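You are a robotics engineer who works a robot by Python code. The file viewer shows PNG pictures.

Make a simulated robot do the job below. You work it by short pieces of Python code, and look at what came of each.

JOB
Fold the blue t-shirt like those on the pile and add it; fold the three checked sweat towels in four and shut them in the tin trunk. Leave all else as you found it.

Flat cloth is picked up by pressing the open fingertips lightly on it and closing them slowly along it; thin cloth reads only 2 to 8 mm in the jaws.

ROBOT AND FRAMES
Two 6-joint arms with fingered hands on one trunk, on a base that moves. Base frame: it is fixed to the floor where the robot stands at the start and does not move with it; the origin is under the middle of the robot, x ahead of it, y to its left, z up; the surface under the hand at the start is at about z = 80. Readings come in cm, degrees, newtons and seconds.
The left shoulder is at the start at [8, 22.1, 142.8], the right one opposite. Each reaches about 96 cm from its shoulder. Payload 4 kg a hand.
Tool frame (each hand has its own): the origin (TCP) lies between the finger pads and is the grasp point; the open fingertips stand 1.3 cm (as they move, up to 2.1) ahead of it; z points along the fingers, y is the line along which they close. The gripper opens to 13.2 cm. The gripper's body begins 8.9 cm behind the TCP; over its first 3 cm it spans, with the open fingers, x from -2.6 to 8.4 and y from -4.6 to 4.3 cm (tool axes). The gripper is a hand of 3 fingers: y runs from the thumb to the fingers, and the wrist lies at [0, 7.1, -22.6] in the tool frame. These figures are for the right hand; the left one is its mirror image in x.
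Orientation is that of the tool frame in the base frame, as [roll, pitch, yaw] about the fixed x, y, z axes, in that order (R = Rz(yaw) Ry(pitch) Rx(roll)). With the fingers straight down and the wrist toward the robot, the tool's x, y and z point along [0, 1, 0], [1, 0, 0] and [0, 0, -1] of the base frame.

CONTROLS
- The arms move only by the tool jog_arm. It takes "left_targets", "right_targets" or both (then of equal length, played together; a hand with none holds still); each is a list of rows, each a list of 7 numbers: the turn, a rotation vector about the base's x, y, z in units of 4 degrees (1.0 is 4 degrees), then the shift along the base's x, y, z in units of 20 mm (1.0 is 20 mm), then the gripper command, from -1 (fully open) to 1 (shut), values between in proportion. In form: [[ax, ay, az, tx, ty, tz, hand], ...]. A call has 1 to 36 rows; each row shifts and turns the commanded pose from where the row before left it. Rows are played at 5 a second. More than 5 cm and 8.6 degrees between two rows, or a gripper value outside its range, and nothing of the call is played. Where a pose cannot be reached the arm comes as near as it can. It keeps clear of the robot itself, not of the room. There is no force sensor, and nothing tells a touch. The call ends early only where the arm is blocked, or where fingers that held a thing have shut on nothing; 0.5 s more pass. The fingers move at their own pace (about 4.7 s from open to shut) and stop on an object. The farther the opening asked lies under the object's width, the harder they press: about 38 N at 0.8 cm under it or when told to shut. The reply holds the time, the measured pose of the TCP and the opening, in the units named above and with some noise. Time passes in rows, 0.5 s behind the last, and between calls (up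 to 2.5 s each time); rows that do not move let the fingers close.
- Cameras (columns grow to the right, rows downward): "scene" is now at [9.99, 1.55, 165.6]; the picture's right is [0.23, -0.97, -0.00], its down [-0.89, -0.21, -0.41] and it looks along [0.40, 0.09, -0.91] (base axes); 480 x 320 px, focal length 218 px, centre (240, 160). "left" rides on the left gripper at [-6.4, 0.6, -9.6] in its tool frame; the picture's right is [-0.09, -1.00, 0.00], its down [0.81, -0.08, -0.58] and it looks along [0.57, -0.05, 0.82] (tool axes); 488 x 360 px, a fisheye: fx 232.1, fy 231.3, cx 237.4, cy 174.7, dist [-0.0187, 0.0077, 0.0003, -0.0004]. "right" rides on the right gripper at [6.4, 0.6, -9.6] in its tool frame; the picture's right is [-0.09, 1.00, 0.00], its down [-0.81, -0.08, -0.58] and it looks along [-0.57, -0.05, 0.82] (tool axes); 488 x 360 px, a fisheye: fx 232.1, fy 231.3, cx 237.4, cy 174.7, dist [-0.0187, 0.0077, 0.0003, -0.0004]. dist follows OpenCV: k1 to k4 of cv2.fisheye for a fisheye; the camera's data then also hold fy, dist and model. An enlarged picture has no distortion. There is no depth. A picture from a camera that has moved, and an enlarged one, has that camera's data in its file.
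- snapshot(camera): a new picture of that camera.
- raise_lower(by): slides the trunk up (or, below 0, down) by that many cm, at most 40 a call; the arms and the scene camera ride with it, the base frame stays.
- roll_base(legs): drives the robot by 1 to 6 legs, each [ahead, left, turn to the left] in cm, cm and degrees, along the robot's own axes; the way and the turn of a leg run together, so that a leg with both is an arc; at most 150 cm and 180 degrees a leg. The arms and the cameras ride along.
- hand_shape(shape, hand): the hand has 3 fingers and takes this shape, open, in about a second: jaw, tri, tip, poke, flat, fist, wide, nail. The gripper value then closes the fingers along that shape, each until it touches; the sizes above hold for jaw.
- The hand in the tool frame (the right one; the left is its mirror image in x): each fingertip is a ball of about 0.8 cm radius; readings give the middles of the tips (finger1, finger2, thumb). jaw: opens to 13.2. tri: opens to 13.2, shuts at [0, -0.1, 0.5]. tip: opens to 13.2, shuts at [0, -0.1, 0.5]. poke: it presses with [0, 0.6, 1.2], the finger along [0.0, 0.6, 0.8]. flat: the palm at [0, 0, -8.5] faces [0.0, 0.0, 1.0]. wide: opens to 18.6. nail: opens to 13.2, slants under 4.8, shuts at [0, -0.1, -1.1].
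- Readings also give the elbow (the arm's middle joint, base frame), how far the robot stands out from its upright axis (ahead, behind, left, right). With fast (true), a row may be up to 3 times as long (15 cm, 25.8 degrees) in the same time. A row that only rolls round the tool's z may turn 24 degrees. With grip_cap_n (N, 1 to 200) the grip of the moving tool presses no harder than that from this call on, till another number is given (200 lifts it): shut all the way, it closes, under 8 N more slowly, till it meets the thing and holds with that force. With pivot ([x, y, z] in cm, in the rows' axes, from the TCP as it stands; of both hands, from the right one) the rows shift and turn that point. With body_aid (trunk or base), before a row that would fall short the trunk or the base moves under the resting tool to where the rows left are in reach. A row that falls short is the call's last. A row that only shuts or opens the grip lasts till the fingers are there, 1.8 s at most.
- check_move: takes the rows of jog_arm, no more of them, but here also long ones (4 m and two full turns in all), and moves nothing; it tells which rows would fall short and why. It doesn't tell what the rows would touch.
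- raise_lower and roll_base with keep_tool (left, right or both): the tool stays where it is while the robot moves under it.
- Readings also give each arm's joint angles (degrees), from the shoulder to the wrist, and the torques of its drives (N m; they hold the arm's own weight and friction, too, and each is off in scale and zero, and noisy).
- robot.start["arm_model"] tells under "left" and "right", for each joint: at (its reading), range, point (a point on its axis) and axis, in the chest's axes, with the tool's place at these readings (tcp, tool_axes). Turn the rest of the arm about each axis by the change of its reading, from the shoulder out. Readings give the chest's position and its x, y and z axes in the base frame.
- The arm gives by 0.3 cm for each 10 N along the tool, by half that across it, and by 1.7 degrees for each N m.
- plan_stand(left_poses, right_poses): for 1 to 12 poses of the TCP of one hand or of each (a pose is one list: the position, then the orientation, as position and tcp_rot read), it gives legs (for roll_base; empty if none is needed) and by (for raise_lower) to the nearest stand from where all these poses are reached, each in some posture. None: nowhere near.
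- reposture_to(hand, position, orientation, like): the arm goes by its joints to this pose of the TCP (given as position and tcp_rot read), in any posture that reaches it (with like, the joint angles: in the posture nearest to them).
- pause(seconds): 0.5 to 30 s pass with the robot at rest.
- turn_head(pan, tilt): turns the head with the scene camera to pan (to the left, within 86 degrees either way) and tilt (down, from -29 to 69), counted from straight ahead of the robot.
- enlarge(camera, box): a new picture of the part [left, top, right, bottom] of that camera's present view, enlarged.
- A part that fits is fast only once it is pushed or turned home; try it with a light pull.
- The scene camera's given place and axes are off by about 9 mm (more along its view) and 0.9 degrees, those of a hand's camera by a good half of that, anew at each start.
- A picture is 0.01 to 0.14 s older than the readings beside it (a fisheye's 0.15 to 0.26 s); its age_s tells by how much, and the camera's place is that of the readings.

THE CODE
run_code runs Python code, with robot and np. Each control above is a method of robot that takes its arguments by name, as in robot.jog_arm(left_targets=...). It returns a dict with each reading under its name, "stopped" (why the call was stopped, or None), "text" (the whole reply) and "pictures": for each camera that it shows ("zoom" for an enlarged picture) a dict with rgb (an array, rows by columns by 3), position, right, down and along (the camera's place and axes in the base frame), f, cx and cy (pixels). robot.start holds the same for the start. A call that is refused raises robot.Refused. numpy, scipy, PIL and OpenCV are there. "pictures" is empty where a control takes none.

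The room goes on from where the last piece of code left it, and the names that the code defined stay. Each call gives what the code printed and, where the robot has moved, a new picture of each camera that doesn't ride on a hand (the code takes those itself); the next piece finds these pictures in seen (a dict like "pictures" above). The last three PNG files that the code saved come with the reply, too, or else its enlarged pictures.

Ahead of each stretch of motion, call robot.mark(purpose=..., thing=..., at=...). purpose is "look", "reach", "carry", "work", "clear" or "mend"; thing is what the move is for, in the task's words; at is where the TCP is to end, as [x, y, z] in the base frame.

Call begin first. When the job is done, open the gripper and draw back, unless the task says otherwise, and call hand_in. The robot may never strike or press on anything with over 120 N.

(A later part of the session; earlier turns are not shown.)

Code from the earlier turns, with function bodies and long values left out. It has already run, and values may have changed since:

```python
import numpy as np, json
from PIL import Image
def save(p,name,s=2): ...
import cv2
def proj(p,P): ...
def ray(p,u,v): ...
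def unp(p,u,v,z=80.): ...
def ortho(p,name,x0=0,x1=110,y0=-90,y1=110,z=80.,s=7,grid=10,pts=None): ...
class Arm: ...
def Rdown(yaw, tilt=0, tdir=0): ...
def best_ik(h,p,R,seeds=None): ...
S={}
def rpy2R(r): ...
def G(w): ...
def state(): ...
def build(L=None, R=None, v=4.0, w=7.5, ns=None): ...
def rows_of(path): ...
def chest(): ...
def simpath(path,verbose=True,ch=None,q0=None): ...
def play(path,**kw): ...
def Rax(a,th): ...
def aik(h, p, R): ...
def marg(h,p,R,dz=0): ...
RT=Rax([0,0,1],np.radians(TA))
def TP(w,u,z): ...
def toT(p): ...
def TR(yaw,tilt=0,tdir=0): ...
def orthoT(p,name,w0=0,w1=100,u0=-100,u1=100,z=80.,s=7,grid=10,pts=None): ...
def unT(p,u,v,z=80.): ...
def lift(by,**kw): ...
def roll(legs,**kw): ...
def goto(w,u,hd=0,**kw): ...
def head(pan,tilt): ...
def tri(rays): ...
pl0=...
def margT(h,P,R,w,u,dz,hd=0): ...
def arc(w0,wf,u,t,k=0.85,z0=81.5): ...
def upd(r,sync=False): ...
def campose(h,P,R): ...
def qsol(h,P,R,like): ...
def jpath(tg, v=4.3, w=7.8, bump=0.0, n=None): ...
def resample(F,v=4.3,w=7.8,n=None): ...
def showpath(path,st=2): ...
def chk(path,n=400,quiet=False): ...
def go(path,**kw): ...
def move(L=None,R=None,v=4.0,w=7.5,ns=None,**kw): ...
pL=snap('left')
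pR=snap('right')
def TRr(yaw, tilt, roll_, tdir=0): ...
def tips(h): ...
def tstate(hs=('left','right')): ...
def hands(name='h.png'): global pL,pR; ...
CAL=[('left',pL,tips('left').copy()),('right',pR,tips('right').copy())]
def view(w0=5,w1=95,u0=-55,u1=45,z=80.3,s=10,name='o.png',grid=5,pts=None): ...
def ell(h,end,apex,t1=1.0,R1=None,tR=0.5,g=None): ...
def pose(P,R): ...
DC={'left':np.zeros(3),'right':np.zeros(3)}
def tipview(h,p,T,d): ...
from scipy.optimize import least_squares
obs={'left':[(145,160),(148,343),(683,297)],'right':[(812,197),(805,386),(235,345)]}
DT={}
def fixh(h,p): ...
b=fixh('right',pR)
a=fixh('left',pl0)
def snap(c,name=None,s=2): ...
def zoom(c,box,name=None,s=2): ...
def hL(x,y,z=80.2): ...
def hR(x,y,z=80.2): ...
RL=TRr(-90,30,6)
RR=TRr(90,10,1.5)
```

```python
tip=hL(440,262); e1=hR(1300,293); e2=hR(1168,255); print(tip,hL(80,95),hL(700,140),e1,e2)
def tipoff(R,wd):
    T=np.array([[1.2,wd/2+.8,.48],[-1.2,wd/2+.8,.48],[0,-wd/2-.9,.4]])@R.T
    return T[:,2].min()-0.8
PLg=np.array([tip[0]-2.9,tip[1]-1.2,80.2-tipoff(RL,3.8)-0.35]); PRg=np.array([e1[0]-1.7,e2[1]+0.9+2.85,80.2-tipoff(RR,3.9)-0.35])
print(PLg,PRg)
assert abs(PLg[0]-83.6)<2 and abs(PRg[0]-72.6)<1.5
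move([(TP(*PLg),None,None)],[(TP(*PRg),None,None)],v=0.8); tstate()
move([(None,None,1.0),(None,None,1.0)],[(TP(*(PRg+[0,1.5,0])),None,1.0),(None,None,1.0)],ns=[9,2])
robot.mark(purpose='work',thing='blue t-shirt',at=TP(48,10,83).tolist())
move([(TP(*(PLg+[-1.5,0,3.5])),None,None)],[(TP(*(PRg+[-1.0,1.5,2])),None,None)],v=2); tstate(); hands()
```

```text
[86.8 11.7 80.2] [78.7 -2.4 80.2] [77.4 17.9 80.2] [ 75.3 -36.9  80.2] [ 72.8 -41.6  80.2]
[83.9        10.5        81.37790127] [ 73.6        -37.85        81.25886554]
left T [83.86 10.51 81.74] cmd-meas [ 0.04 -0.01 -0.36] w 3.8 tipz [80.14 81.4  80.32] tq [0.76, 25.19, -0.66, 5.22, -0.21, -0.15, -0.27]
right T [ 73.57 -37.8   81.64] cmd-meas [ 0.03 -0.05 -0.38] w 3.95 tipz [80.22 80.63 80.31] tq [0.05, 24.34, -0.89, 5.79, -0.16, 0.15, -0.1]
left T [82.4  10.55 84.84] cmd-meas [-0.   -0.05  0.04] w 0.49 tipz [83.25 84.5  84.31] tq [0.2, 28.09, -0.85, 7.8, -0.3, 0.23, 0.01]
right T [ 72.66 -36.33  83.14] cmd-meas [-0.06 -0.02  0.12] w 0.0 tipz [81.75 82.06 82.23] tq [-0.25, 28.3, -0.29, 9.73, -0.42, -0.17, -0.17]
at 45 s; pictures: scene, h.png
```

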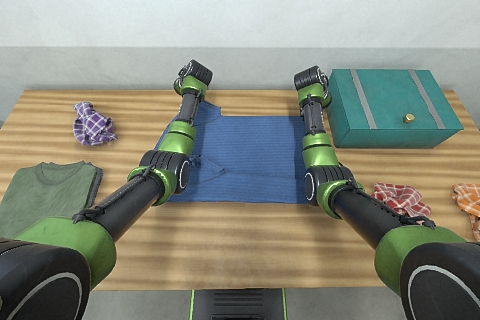

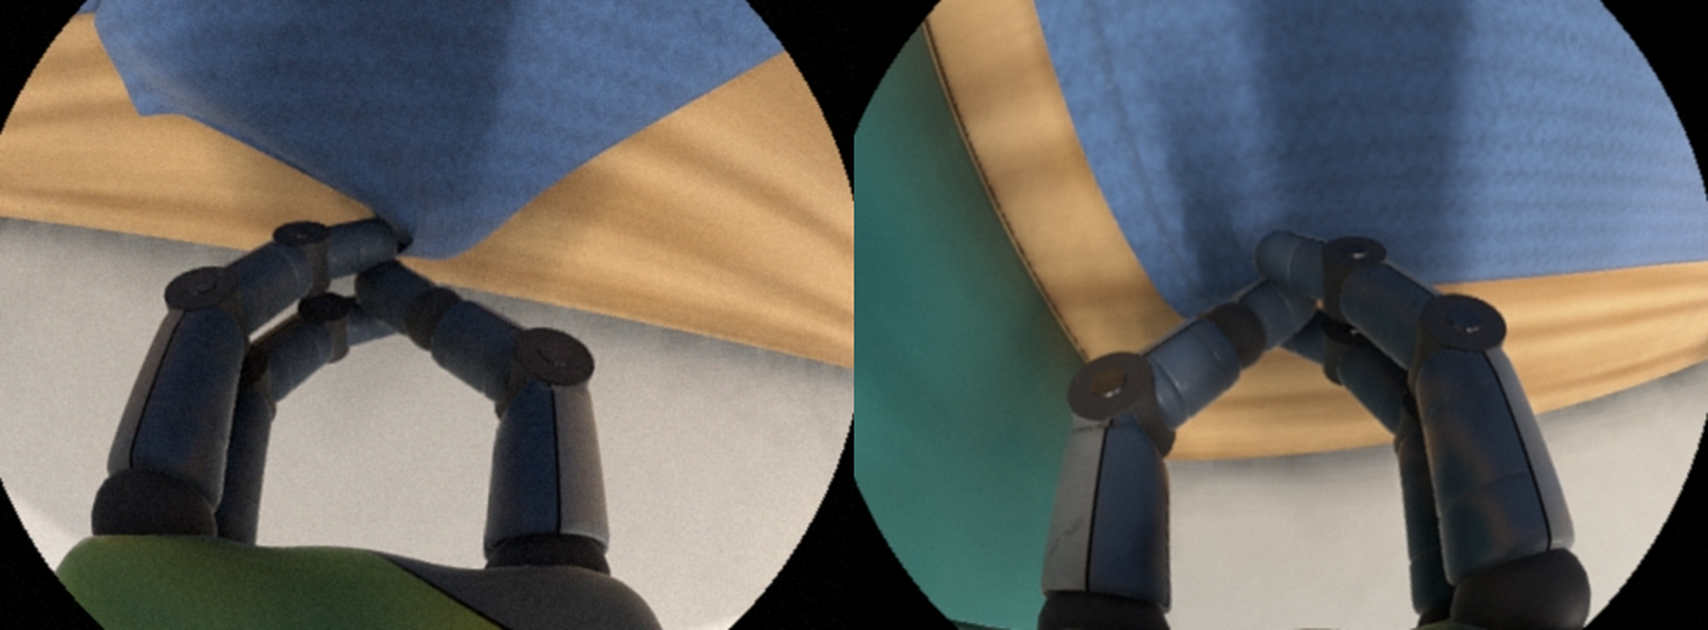

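```python
a=zoom('left',[170,90,290,200]); 
robot.mark(purpose='mend',thing='blue t-shirt',at=TP(73,-37,81.3).tolist())
RR=TRr(90,15,4)
move(None,[(TP(72.8,-37.2,83.0),RR,G(5.3))],ns=[8]); tstate(); hands()
Image.fromarray(cv2.resize(a['rgb'],(900,900))).save('z.png')
```

```text
left T [82.34 10.54 84.89] cmd-meas [ 0.06 -0.04 -0.01] w 0.49 tipz [83.3  84.55 84.36] tq [-0.02, 28.25, -0.22, 7.99, -0.44, 0.37, 0.01]
right T [ 72.82 -37.17  82.98] cmd-meas [-0.02 -0.03  0.02] w 5.28 tipz [81.67 82.25 81.54] tq [-0.7, 27.35, -0.36, 9.51, -0.42, 0.12, -0.15]
at 48 s; pictures: scene, h.png, z.png
```

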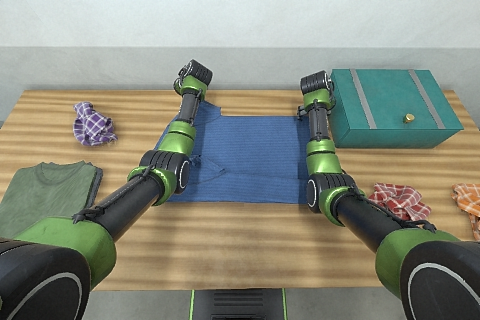

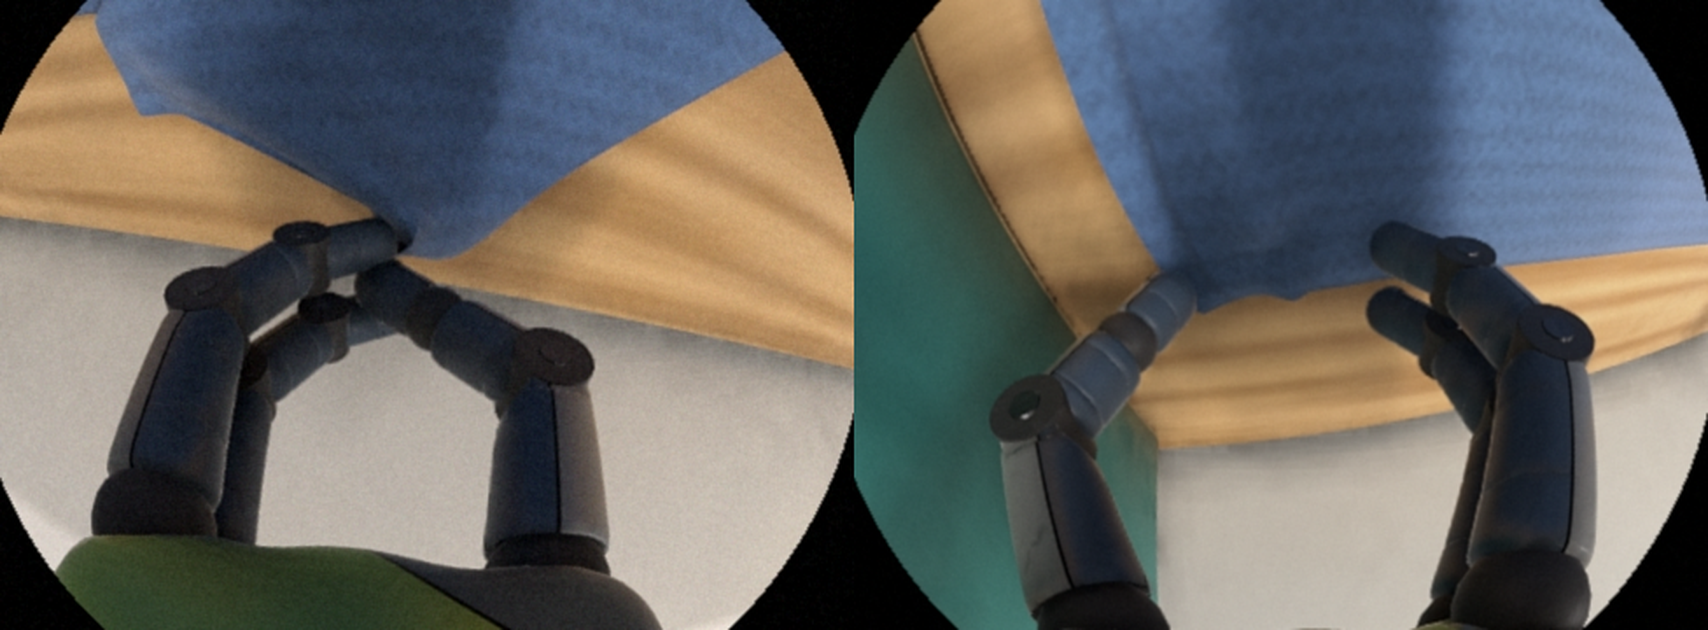

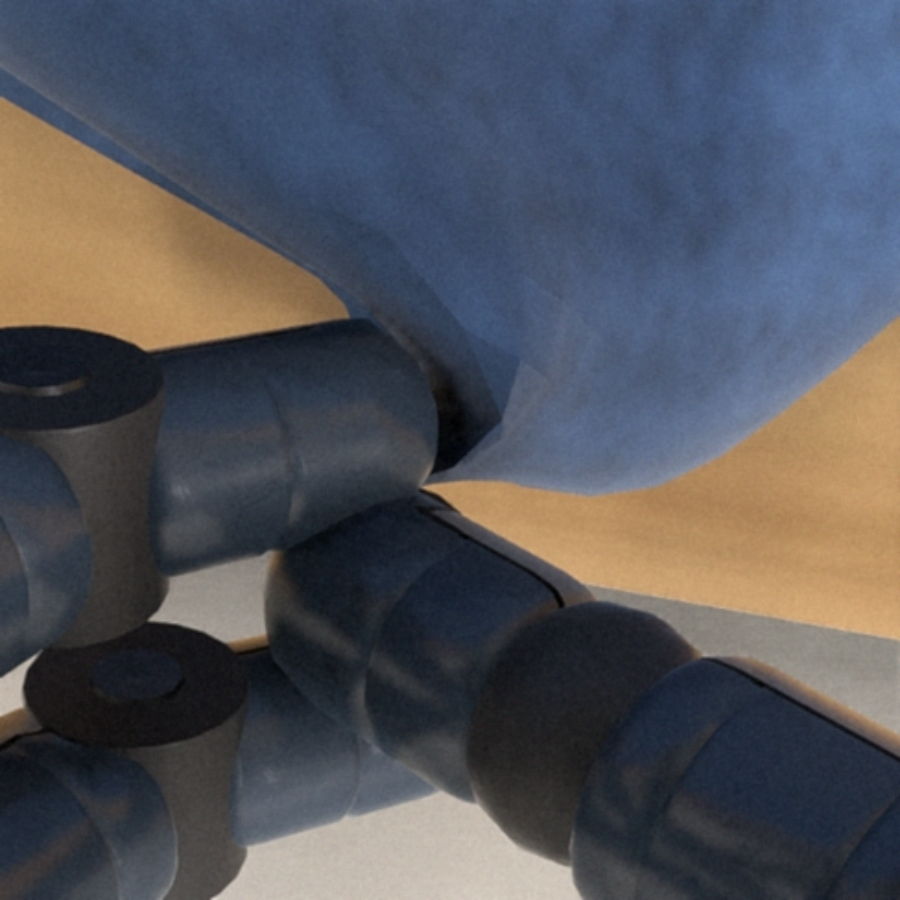

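```python
e1=hR(1340,290); e2=hR(1150,250); print(e1,e2)
PRg=np.array([e1[0]-2.1,e2[1]+1.1+3.5,80.2-tipoff(RR,5.3)-0.5]); print(PRg)
move(None,[(TP(*PRg),None,None)],v=0.8); tstate(['right'])
move(None,[(None,None,1.0),(None,None,1.0)],ns=[11,2]); tstate(['right'])
move(None,[(TP(*(PRg+[-0.8,0.5,2.2])),None,None)],v=2); tstate(); hands()
```

```text
[ 76.1 -34.7  80.2] [ 72.7 -41.5  80.2]
[ 74.         -36.9         81.13306463]
right T [ 73.9  -37.01  81.72] cmd-meas [ 0.1   0.11 -0.59] w 5.32 tipz [80.37 80.97 80.35] tq [-1.52, 21.65, 0.1, 4.79, 0.88, 0.13, -0.03]
right T [ 74.03 -36.8   81.44] cmd-meas [-0.03 -0.1  -0.31] w 1.41 tipz [80.2 80.8 80.8] tq [1.05, 22.76, -0.58, 7.44, -0.74, -0.23, -0.32]
left T [82.35 10.54 84.87] cmd-meas [ 0.05 -0.04  0.01] w 0.49 tipz [83.28 84.53 84.34] tq [0.0, 30.03, 0.14, 7.89, -0.72, 0.31, 0.14]
right T [ 73.21 -36.4   83.22] cmd-meas [-0.01 -0.    0.11] w 1.03 tipz [81.74 82.43 82.52] tq [-0.07, 28.7, -0.02, 9.97, -0.61, -0.11, -0.21]
at 55 s; pictures: scene, h.png
```

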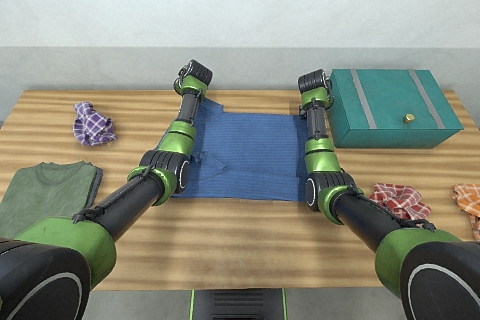

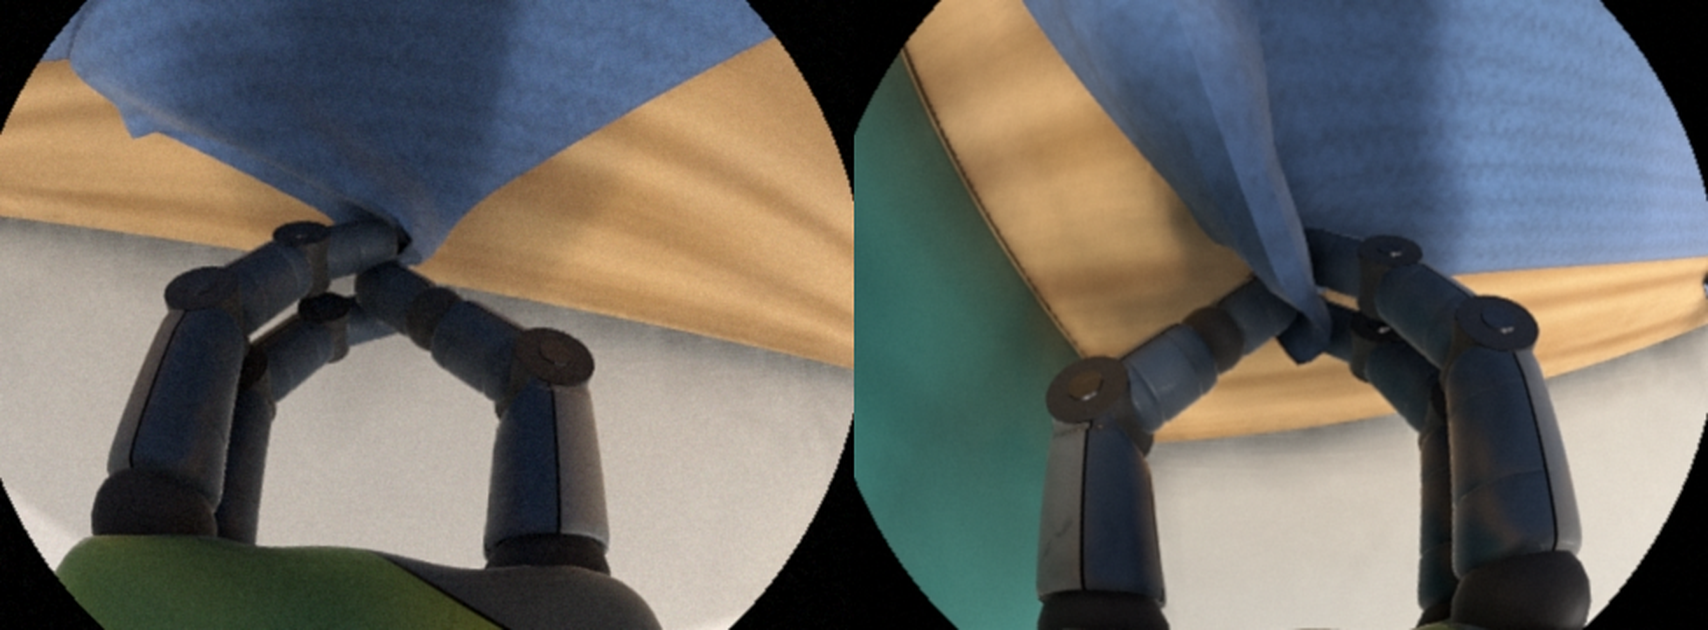

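```python
zz=view(w0=25,w1=95)
```

```text
at 58 s; pictures: o.png
```

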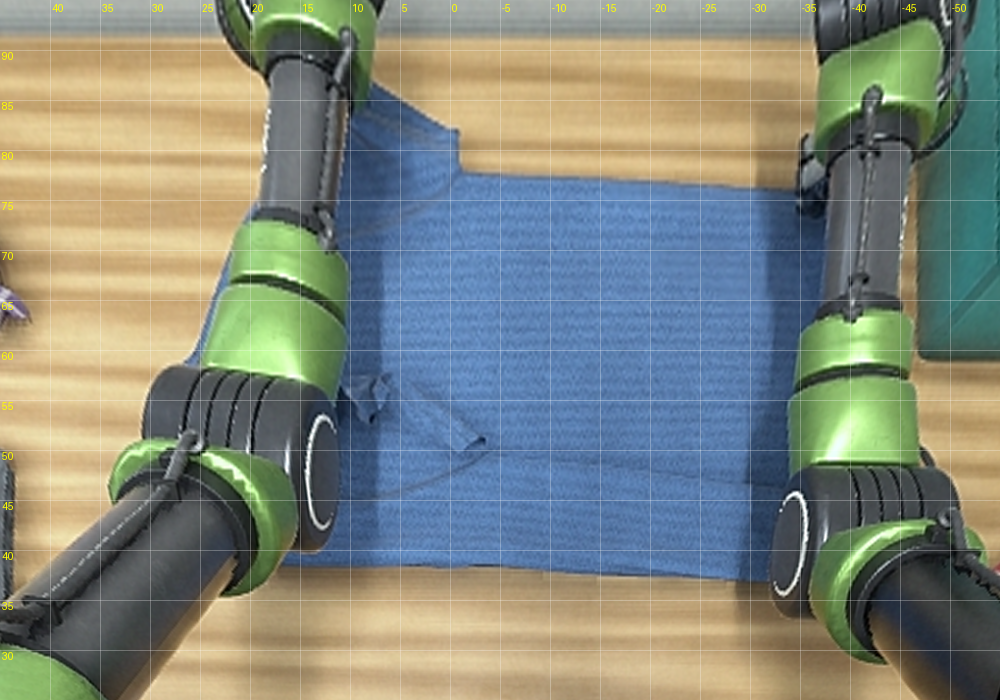

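```python
robot.mark(purpose='work',thing='blue t-shirt',at=TP(47,9.5,84).tolist())
path=resample({'left':ell('left',(50,9.3,87),96,R1=TRr(-90,47,3),tR=0.0),'right':ell('right',(59,-37,84.5),87.3,R1=TRr(90,45,3),tR=0.1)},v=2.4,w=5)
showpath(path); simpath(path); go(path); tstate()
zz=view(w0=25,w1=95); hands()
```

```text
left [[80, 10, 89], [77, 10, 92], [73, 10, 94], [69, 10, 96], [64, 10, 96], [60, 10, 95], [56, 10, 94], [52, 9, 91], [50, 9, 87]]
right [[72, -36, 85], [71, -36, 86], [69, -37, 87], [67, -37, 87], [65, -37, 87], [63, -37, 87], [61, -37, 87], [60, -37, 86], [59, -37, 84]]
left rows 18 maxerr 0.00 bad [] qmin [-25. -19.   0.  64. -53. -97. -78.] qmax [ -8.  36.   0. 130. -39. -79. -52.] end [-25. -19.   0. 127. -53. -86. -52.] step 7
right rows 18 maxerr 0.00 bad [] qmin [  0.  -8.   0.  73. -41. -90. -89.] qmax [  0.  30.   0. 114. -36. -68. -70.] end [  0.  -8.   0. 114. -41. -68. -70.] step 4
left T [49.95  9.31 87.01] cmd-meas [ 0.05 -0.01 -0.01] w 0.49 tipz [85.14 86.96 86.41] tq [0.4, 2.52, -1.06, 7.91, -0.52, 0.31, 0.21]
right T [ 59.03 -36.98  84.47] cmd-meas [-0.03 -0.02  0.03] w 0.8 tipz [82.54 84.31 83.67] tq [-0.16, 10.13, 0.21, 10.43, -0.67, 0.2, -0.02]
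at 64 s; pictures: scene, o.png, h.png
```

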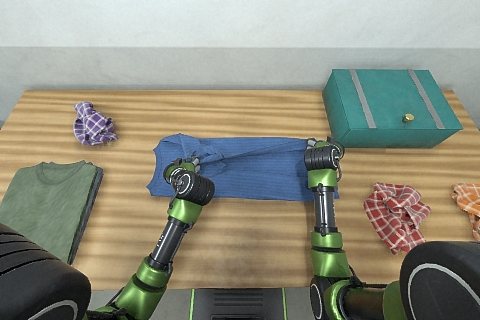

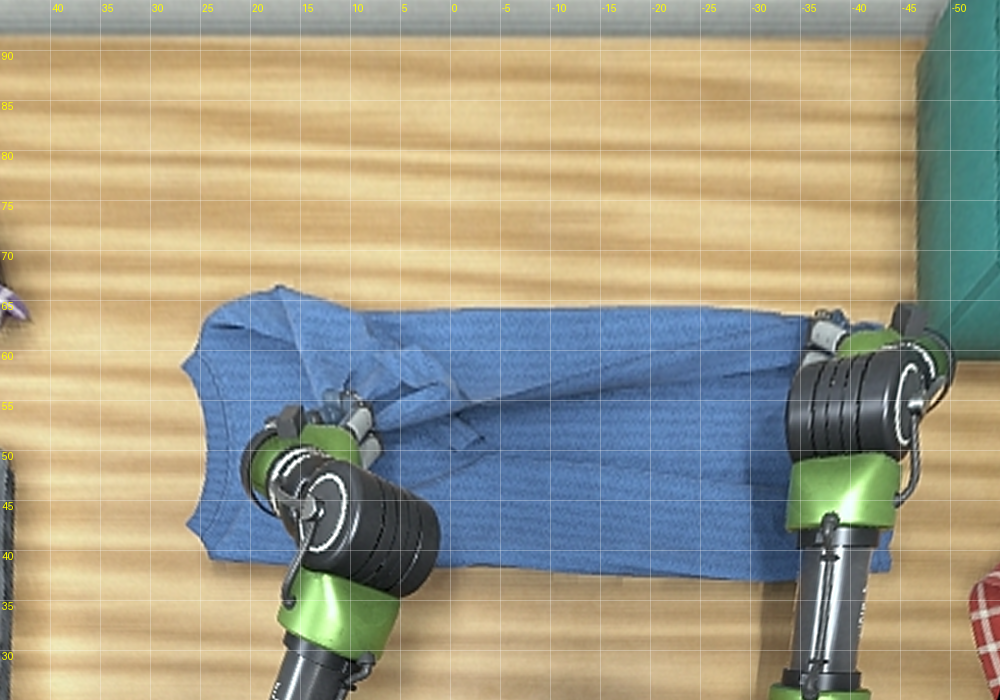

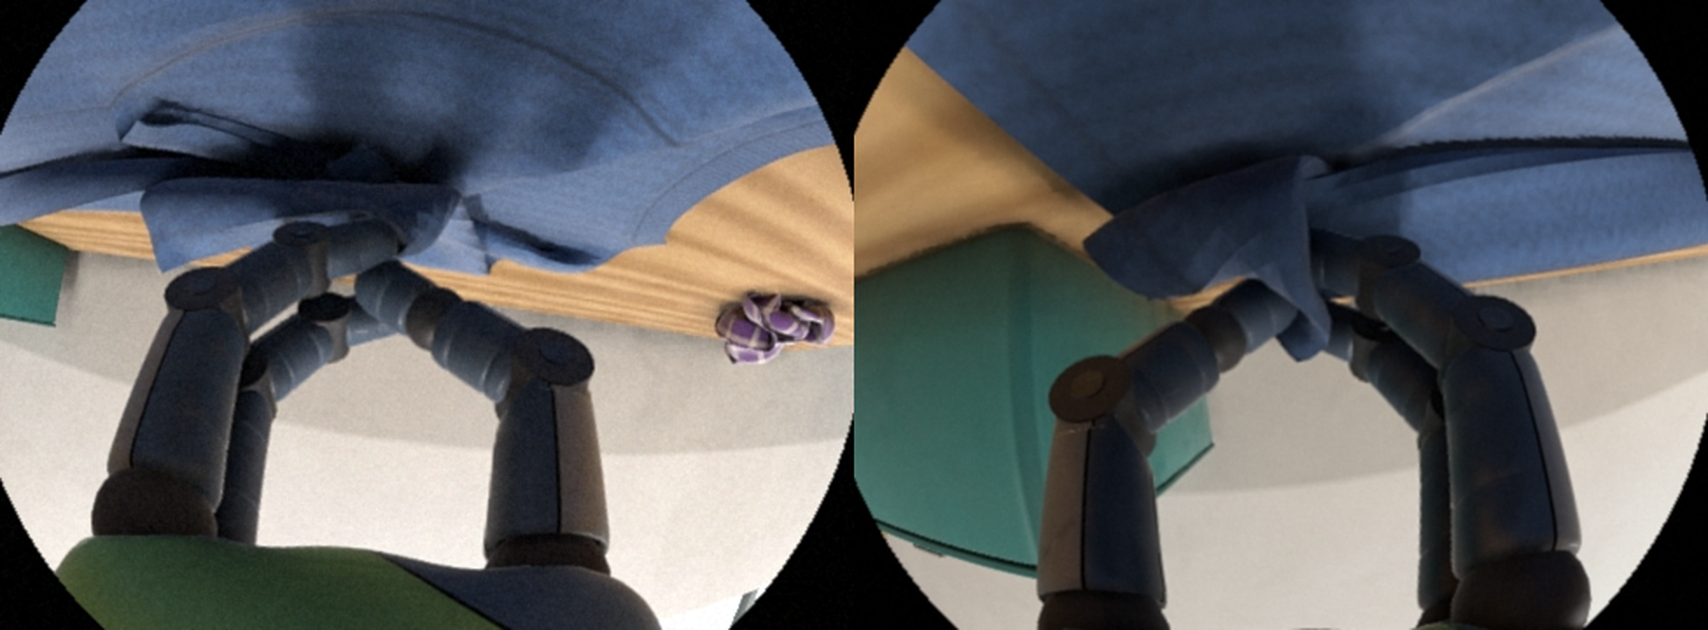

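```python
zoom('scene',[140,120,260,205],'z.png',3); zoom('scene',[230,120,350,205],'z2.png',3);
```

```text
at 65 s; pictures: z.png, z2.png
```

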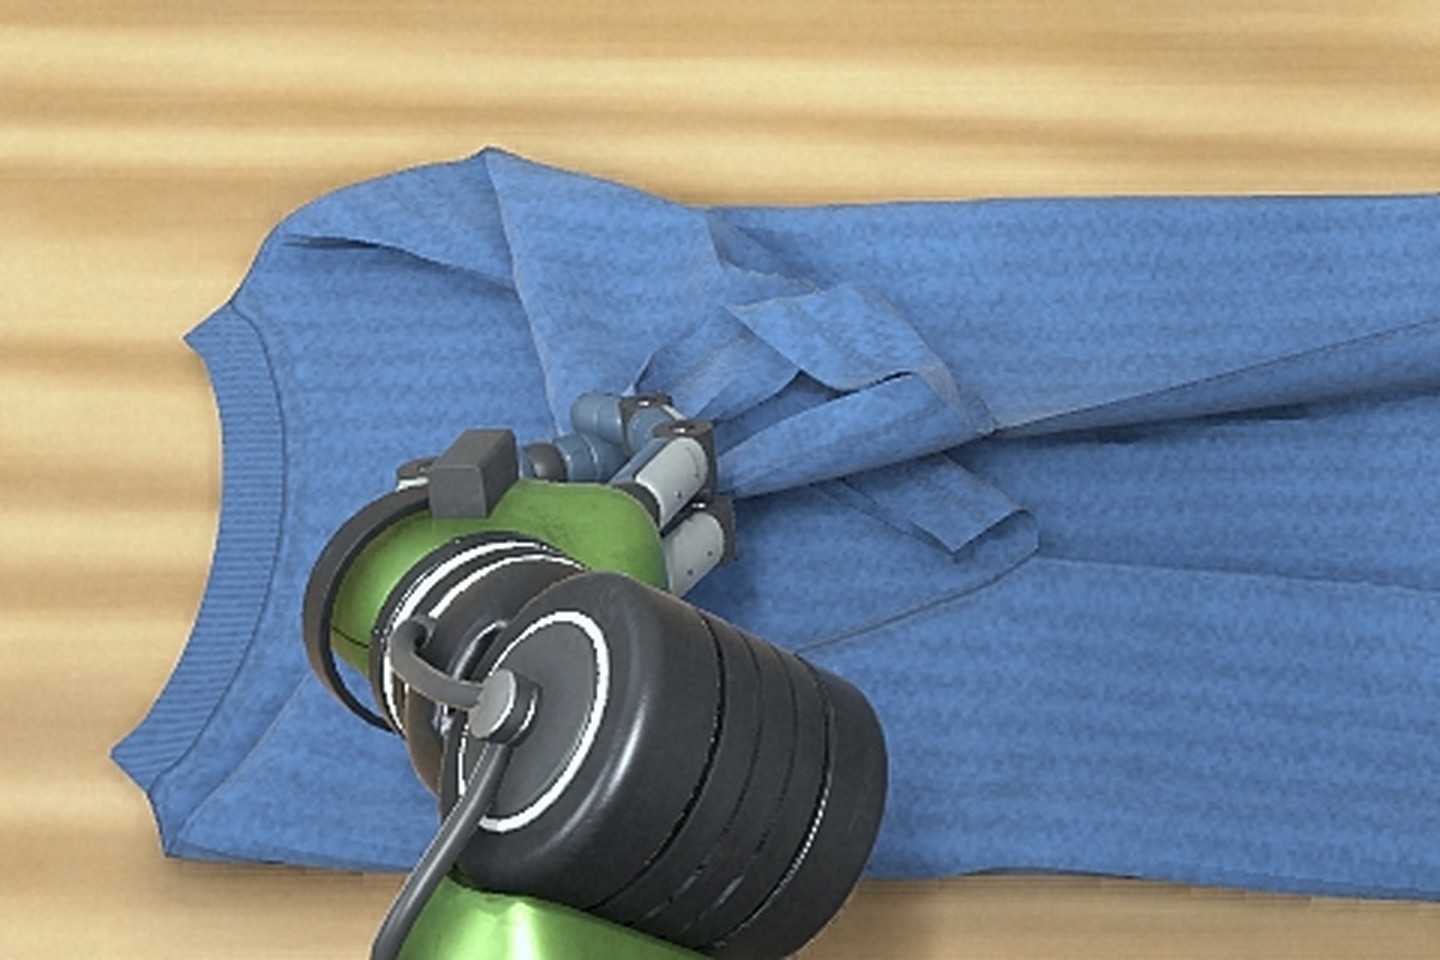

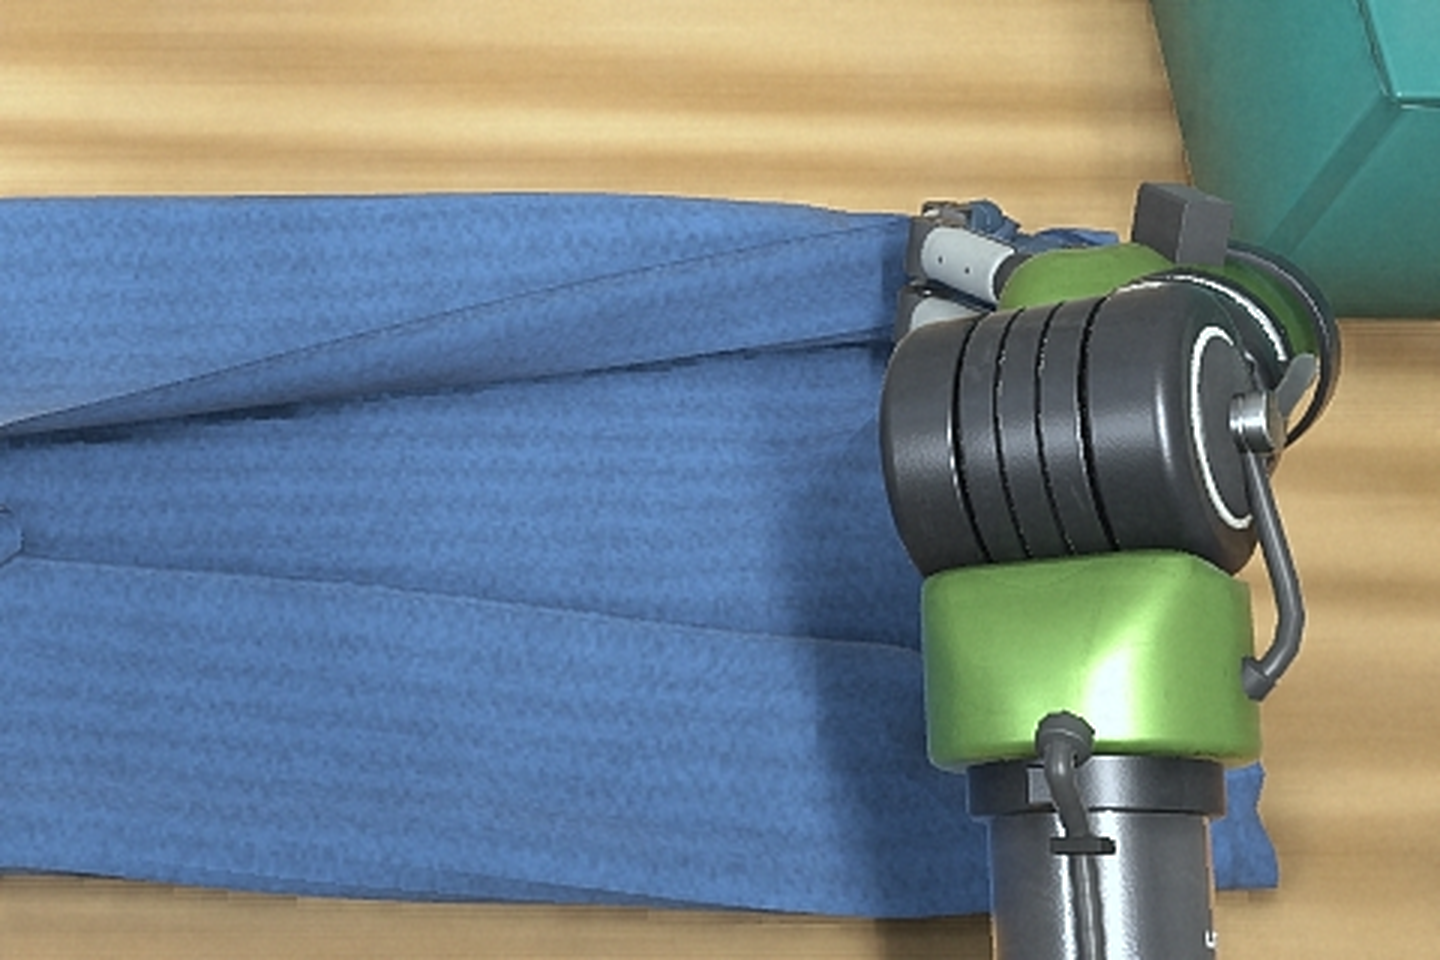

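```python
move([(TP(46.5,6,86),None,None),(TP(44.5,5.2,84),None,None)],[(TP(58.8,-37.5,84.2),None,None),(TP(58.5,-38,83.6),None,None)],v=1.5)
zoom('scene',[140,120,260,205],'z.png',2); tstate()
```

```text
left T [44.38  5.27 84.03] cmd-meas [ 0.12 -0.07 -0.03] w 0.49 tipz [82.16 83.98 83.43] tq [0.1, 0.89, -0.43, 7.43, -0.56, 0.15, 0.25]
right T [ 58.48 -37.92  83.55] cmd-meas [ 0.02 -0.08  0.05] w 0.8 tipz [81.62 83.38 82.75] tq [0.08, 10.94, -0.19, 9.08, -0.4, 0.25, -0.23]
at 67 s; pictures: scene, z.png
```

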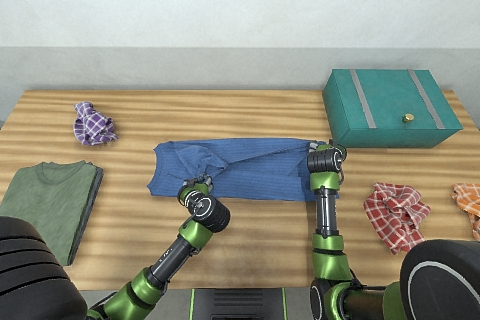

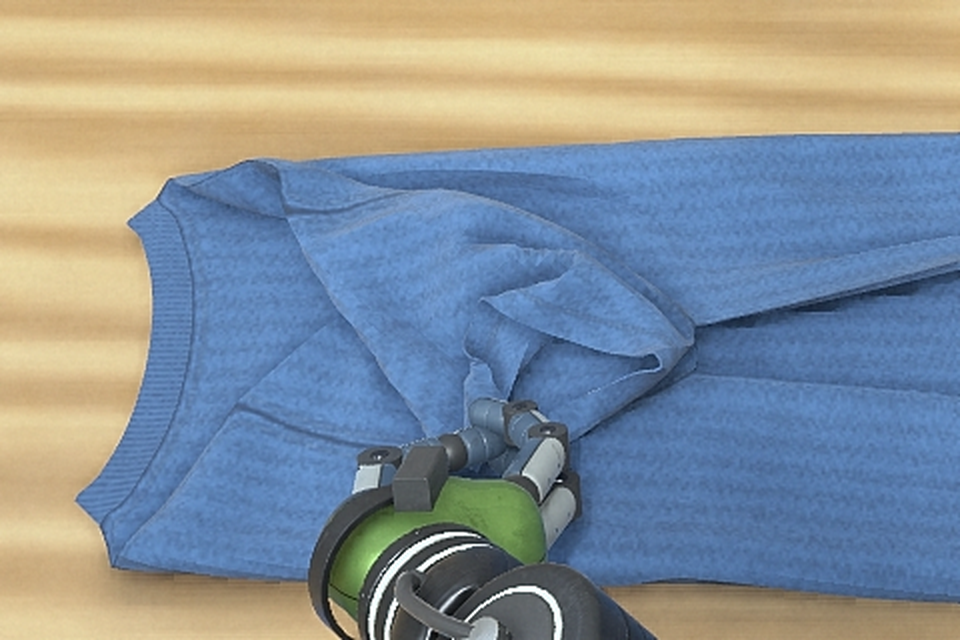

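```python
zz=view(w0=25,w1=80,s=13,u0=-55,u1=40)
```

```text
at 67 s; pictures: o.png
```

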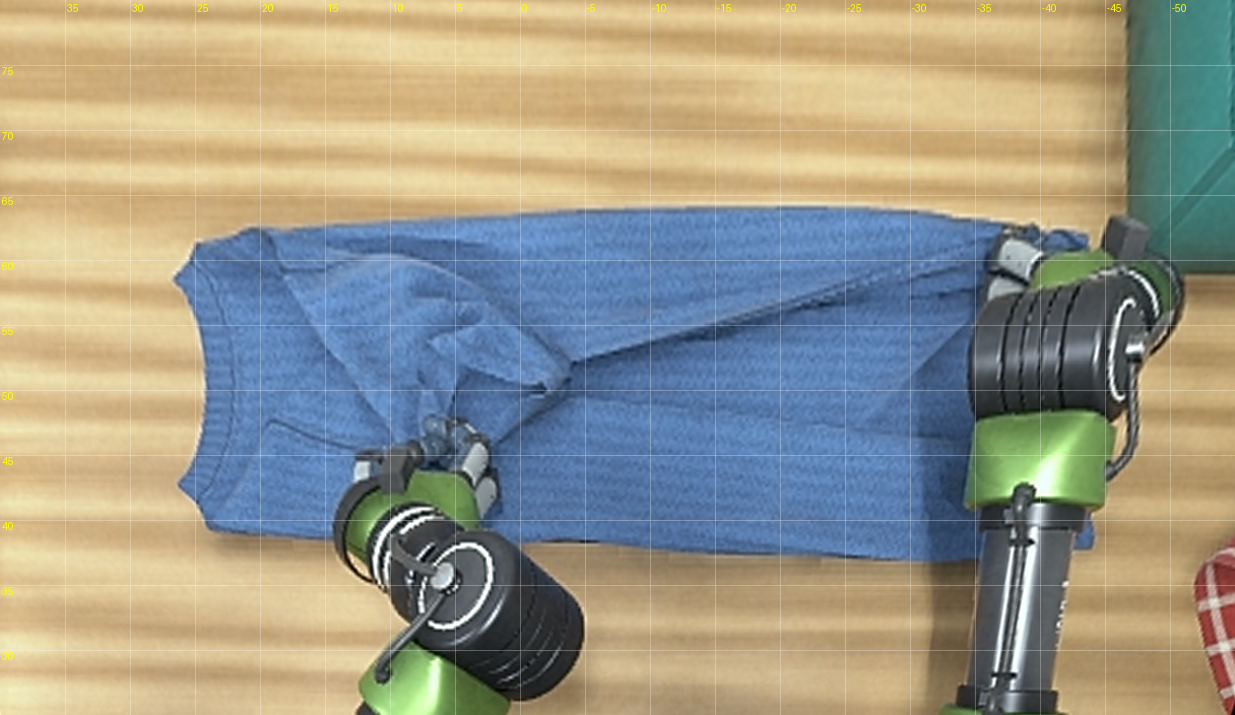

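```python
robot.mark(purpose='mend',thing='blue t-shirt',at=TP(51.5,5.5,84).tolist())
p1_=resample({'left':ell('left',(78,7.5,89),95.5,R1=TRr(-90,38,3),tR=0.0),'right':ell('right',(66,-37,85.5),86,tR=0.1)},v=2.8,w=5)
go(p1_); zz=view(w0=25,w1=90,s=11,u0=-55,u1=40); tstate()
```

```text
left T [77.9   7.49 89.01] cmd-meas [ 0.1   0.01 -0.01] w 0.49 tipz [87.25 88.82 88.45] tq [0.29, 25.46, -0.14, 7.43, -0.58, 0.44, 0.26]
right T [ 66.   -36.95  85.48] cmd-meas [-0.   -0.05  0.02] w 0.8 tipz [83.55 85.31 84.68] tq [-0.77, 16.45, -0.5, 9.29, -0.53, 0.32, -0.26]
at 71 s; pictures: scene, o.png
```

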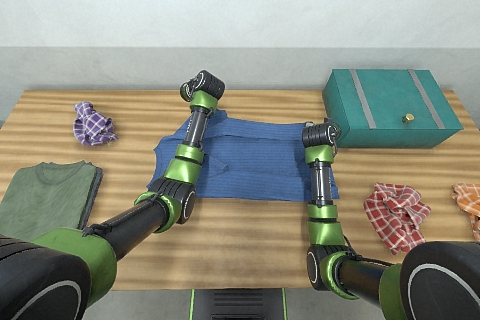

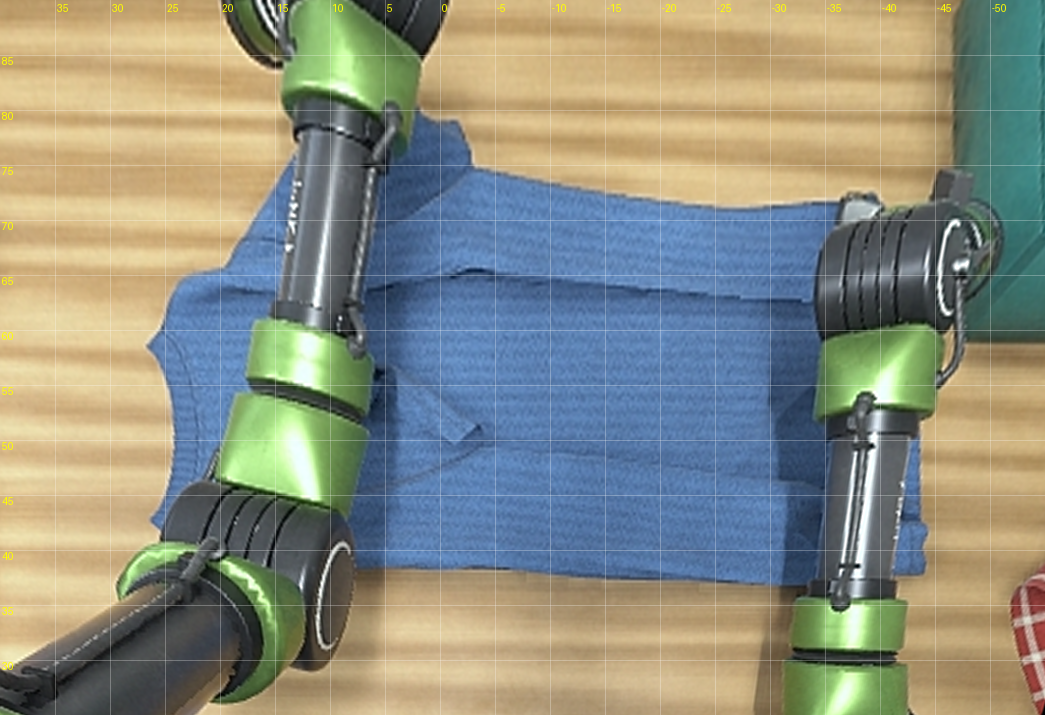

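```python
move([(TP(82.5,7.5,85),TRr(-90,33,3),None)],[(TP(72.3,-37,83.3),TRr(90,25,3),None)],v=1.5,w=4)
zz=view(w0=25,w1=90,s=11,u0=-55,u1=40); tstate(); hands()
```

```text
left T [82.46  7.54 84.96] cmd-meas [ 0.04 -0.04  0.04] w 0.49 tipz [83.28 84.68 84.41] tq [-0.34, 29.33, -1.44, 7.78, -0.58, 0.36, 0.2]
right T [ 72.28 -36.99  83.27] cmd-meas [ 0.02 -0.01  0.03] w 0.8 tipz [81.6  82.69 82.44] tq [-0.77, 25.75, -0.46, 9.21, -0.49, 0.19, 0.03]
at 73 s; pictures: scene, o.png, h.png
```

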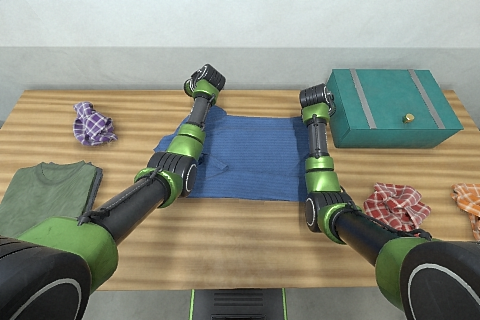

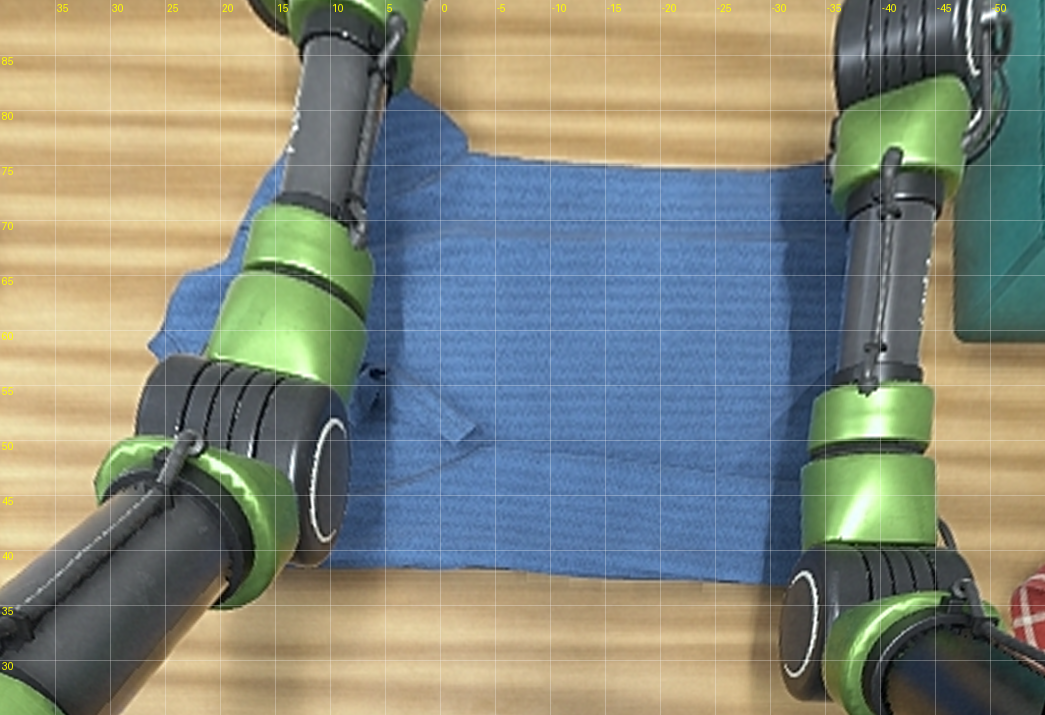

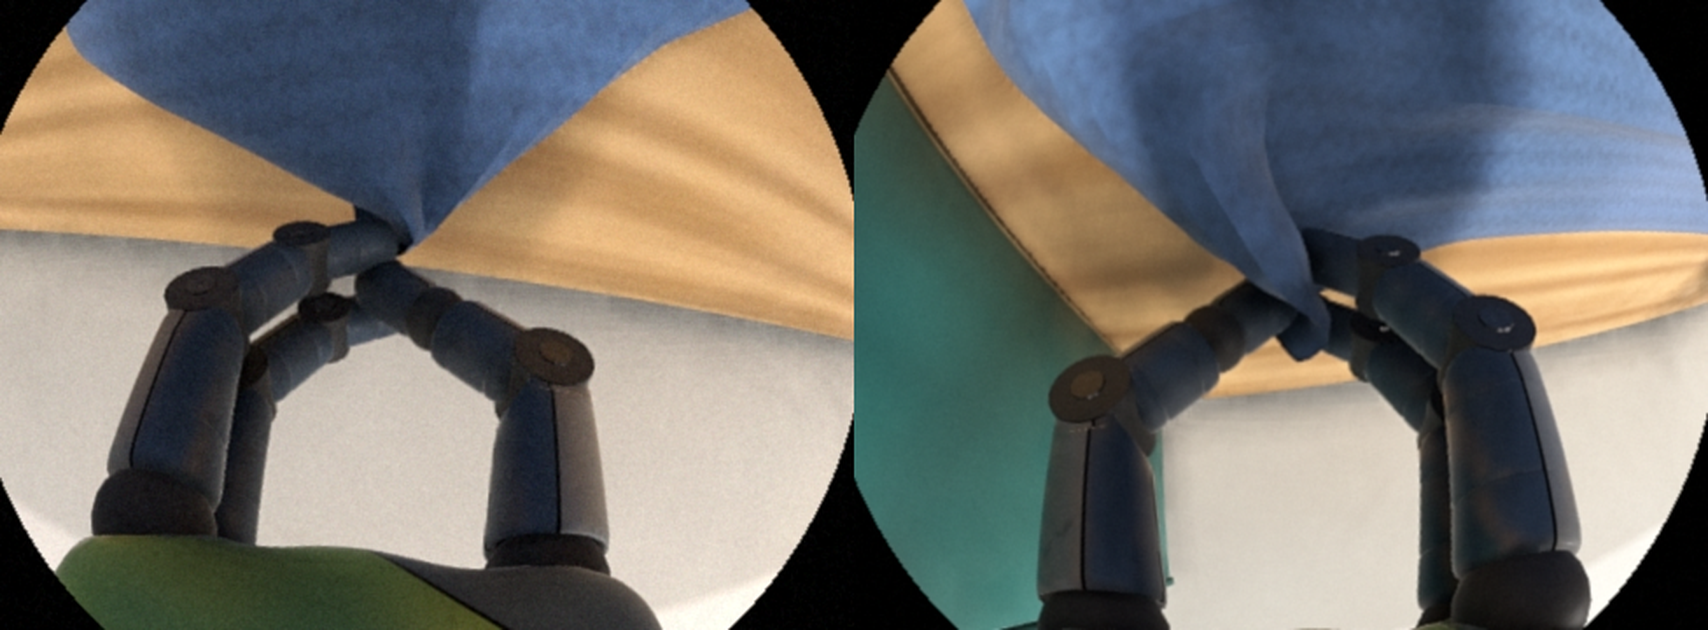

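```python
robot.mark(purpose='work',thing='blue t-shirt',at=TP(51.5,5.2,84).tolist())
p1_=resample({'left':ell('left',(52,5.2,85),93,R1=TRr(-90,47,3),tR=0.0),'right':ell('right',(61,-37.7,84),86.2,R1=TRr(90,45,3),tR=0.1)},v=2.2,w=5)
go(p1_); zz=view(w0=25,w1=80,s=13,u0=-55,u1=40); tstate(); hands()
```

```text
left T [51.96  5.23 85.03] cmd-meas [ 0.04 -0.03 -0.03] w 0.49 tipz [83.16 84.98 84.43] tq [-0.02, 4.58, -1.04, 7.32, -0.73, 0.15, 0.21]
right T [ 60.98 -37.65  83.95] cmd-meas [ 0.02 -0.05  0.05] w 0.8 tipz [82.03 83.78 83.15] tq [-1.12, 11.72, -0.2, 9.23, -0.48, 0.25, -0.15]
at 77 s; pictures: scene, o.png, h.png
```

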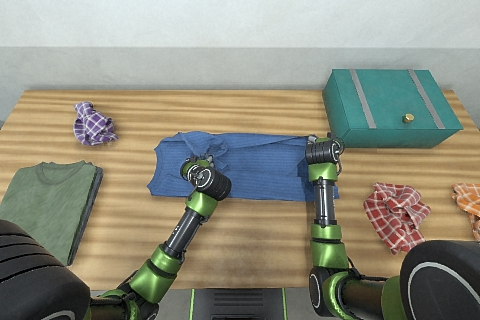

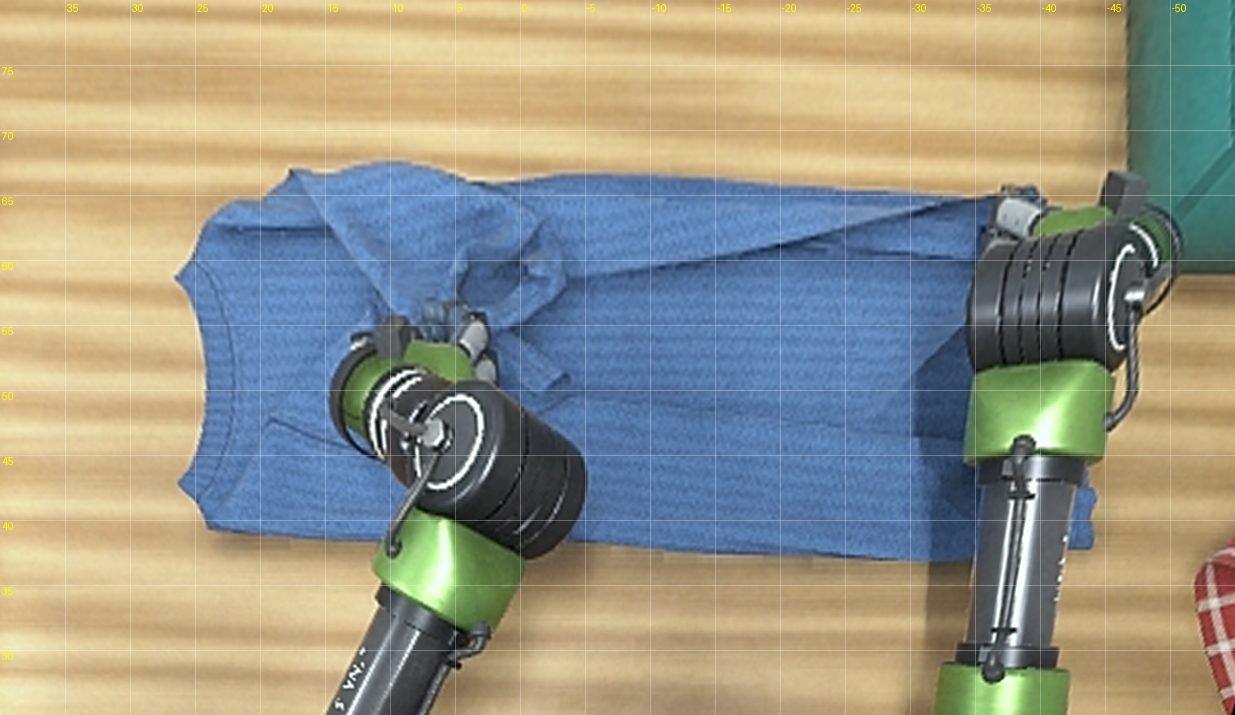

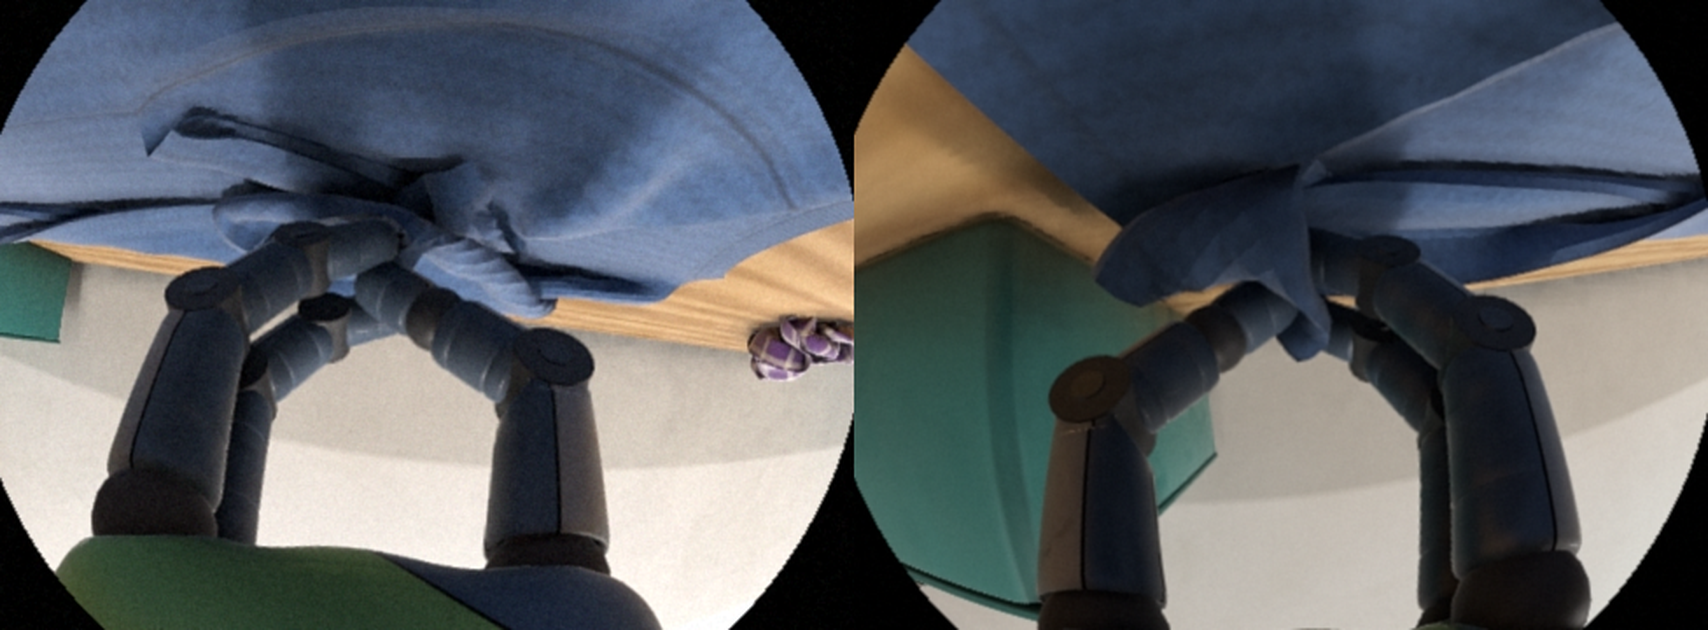

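```python
move([(TP(49.3,5.8,84),None,None)],[(TP(60,-37.9,83.7),None,None)],v=1.2)
robot.mark(purpose='clear',thing='blue t-shirt',at=TP(42,4,88).tolist())
move([(None,None,G(2.5)),(TP(46,5.5,84.6),None,G(4)),(TP(42,5,88),None,None)],[(None,None,G(3)),(TP(56,-38,84),None,G(4.5)),(TP(51,-38,87.5),None,None)],v=[2,1.5,3],ns=[5,0,0])
zz=view(w0=25,w1=80,s=13,u0=-55,u1=40); tstate(); hands()
```

```text
left T [41.92  5.08 88.  ] cmd-meas [ 0.08 -0.08 -0.  ] w 4.03 tipz [86.12 87.84 86.78] tq [-0.74, -0.77, -0.64, 8.37, -0.77, 0.14, 0.1]
right T [ 50.93 -37.96  87.5 ] cmd-meas [ 0.07 -0.04 -0.  ] w 4.48 tipz [85.68 87.38 86.23] tq [-0.66, 4.24, 0.92, 9.74, -0.28, 0.16, -0.07]
at 82 s; pictures: scene, o.png, h.png
```

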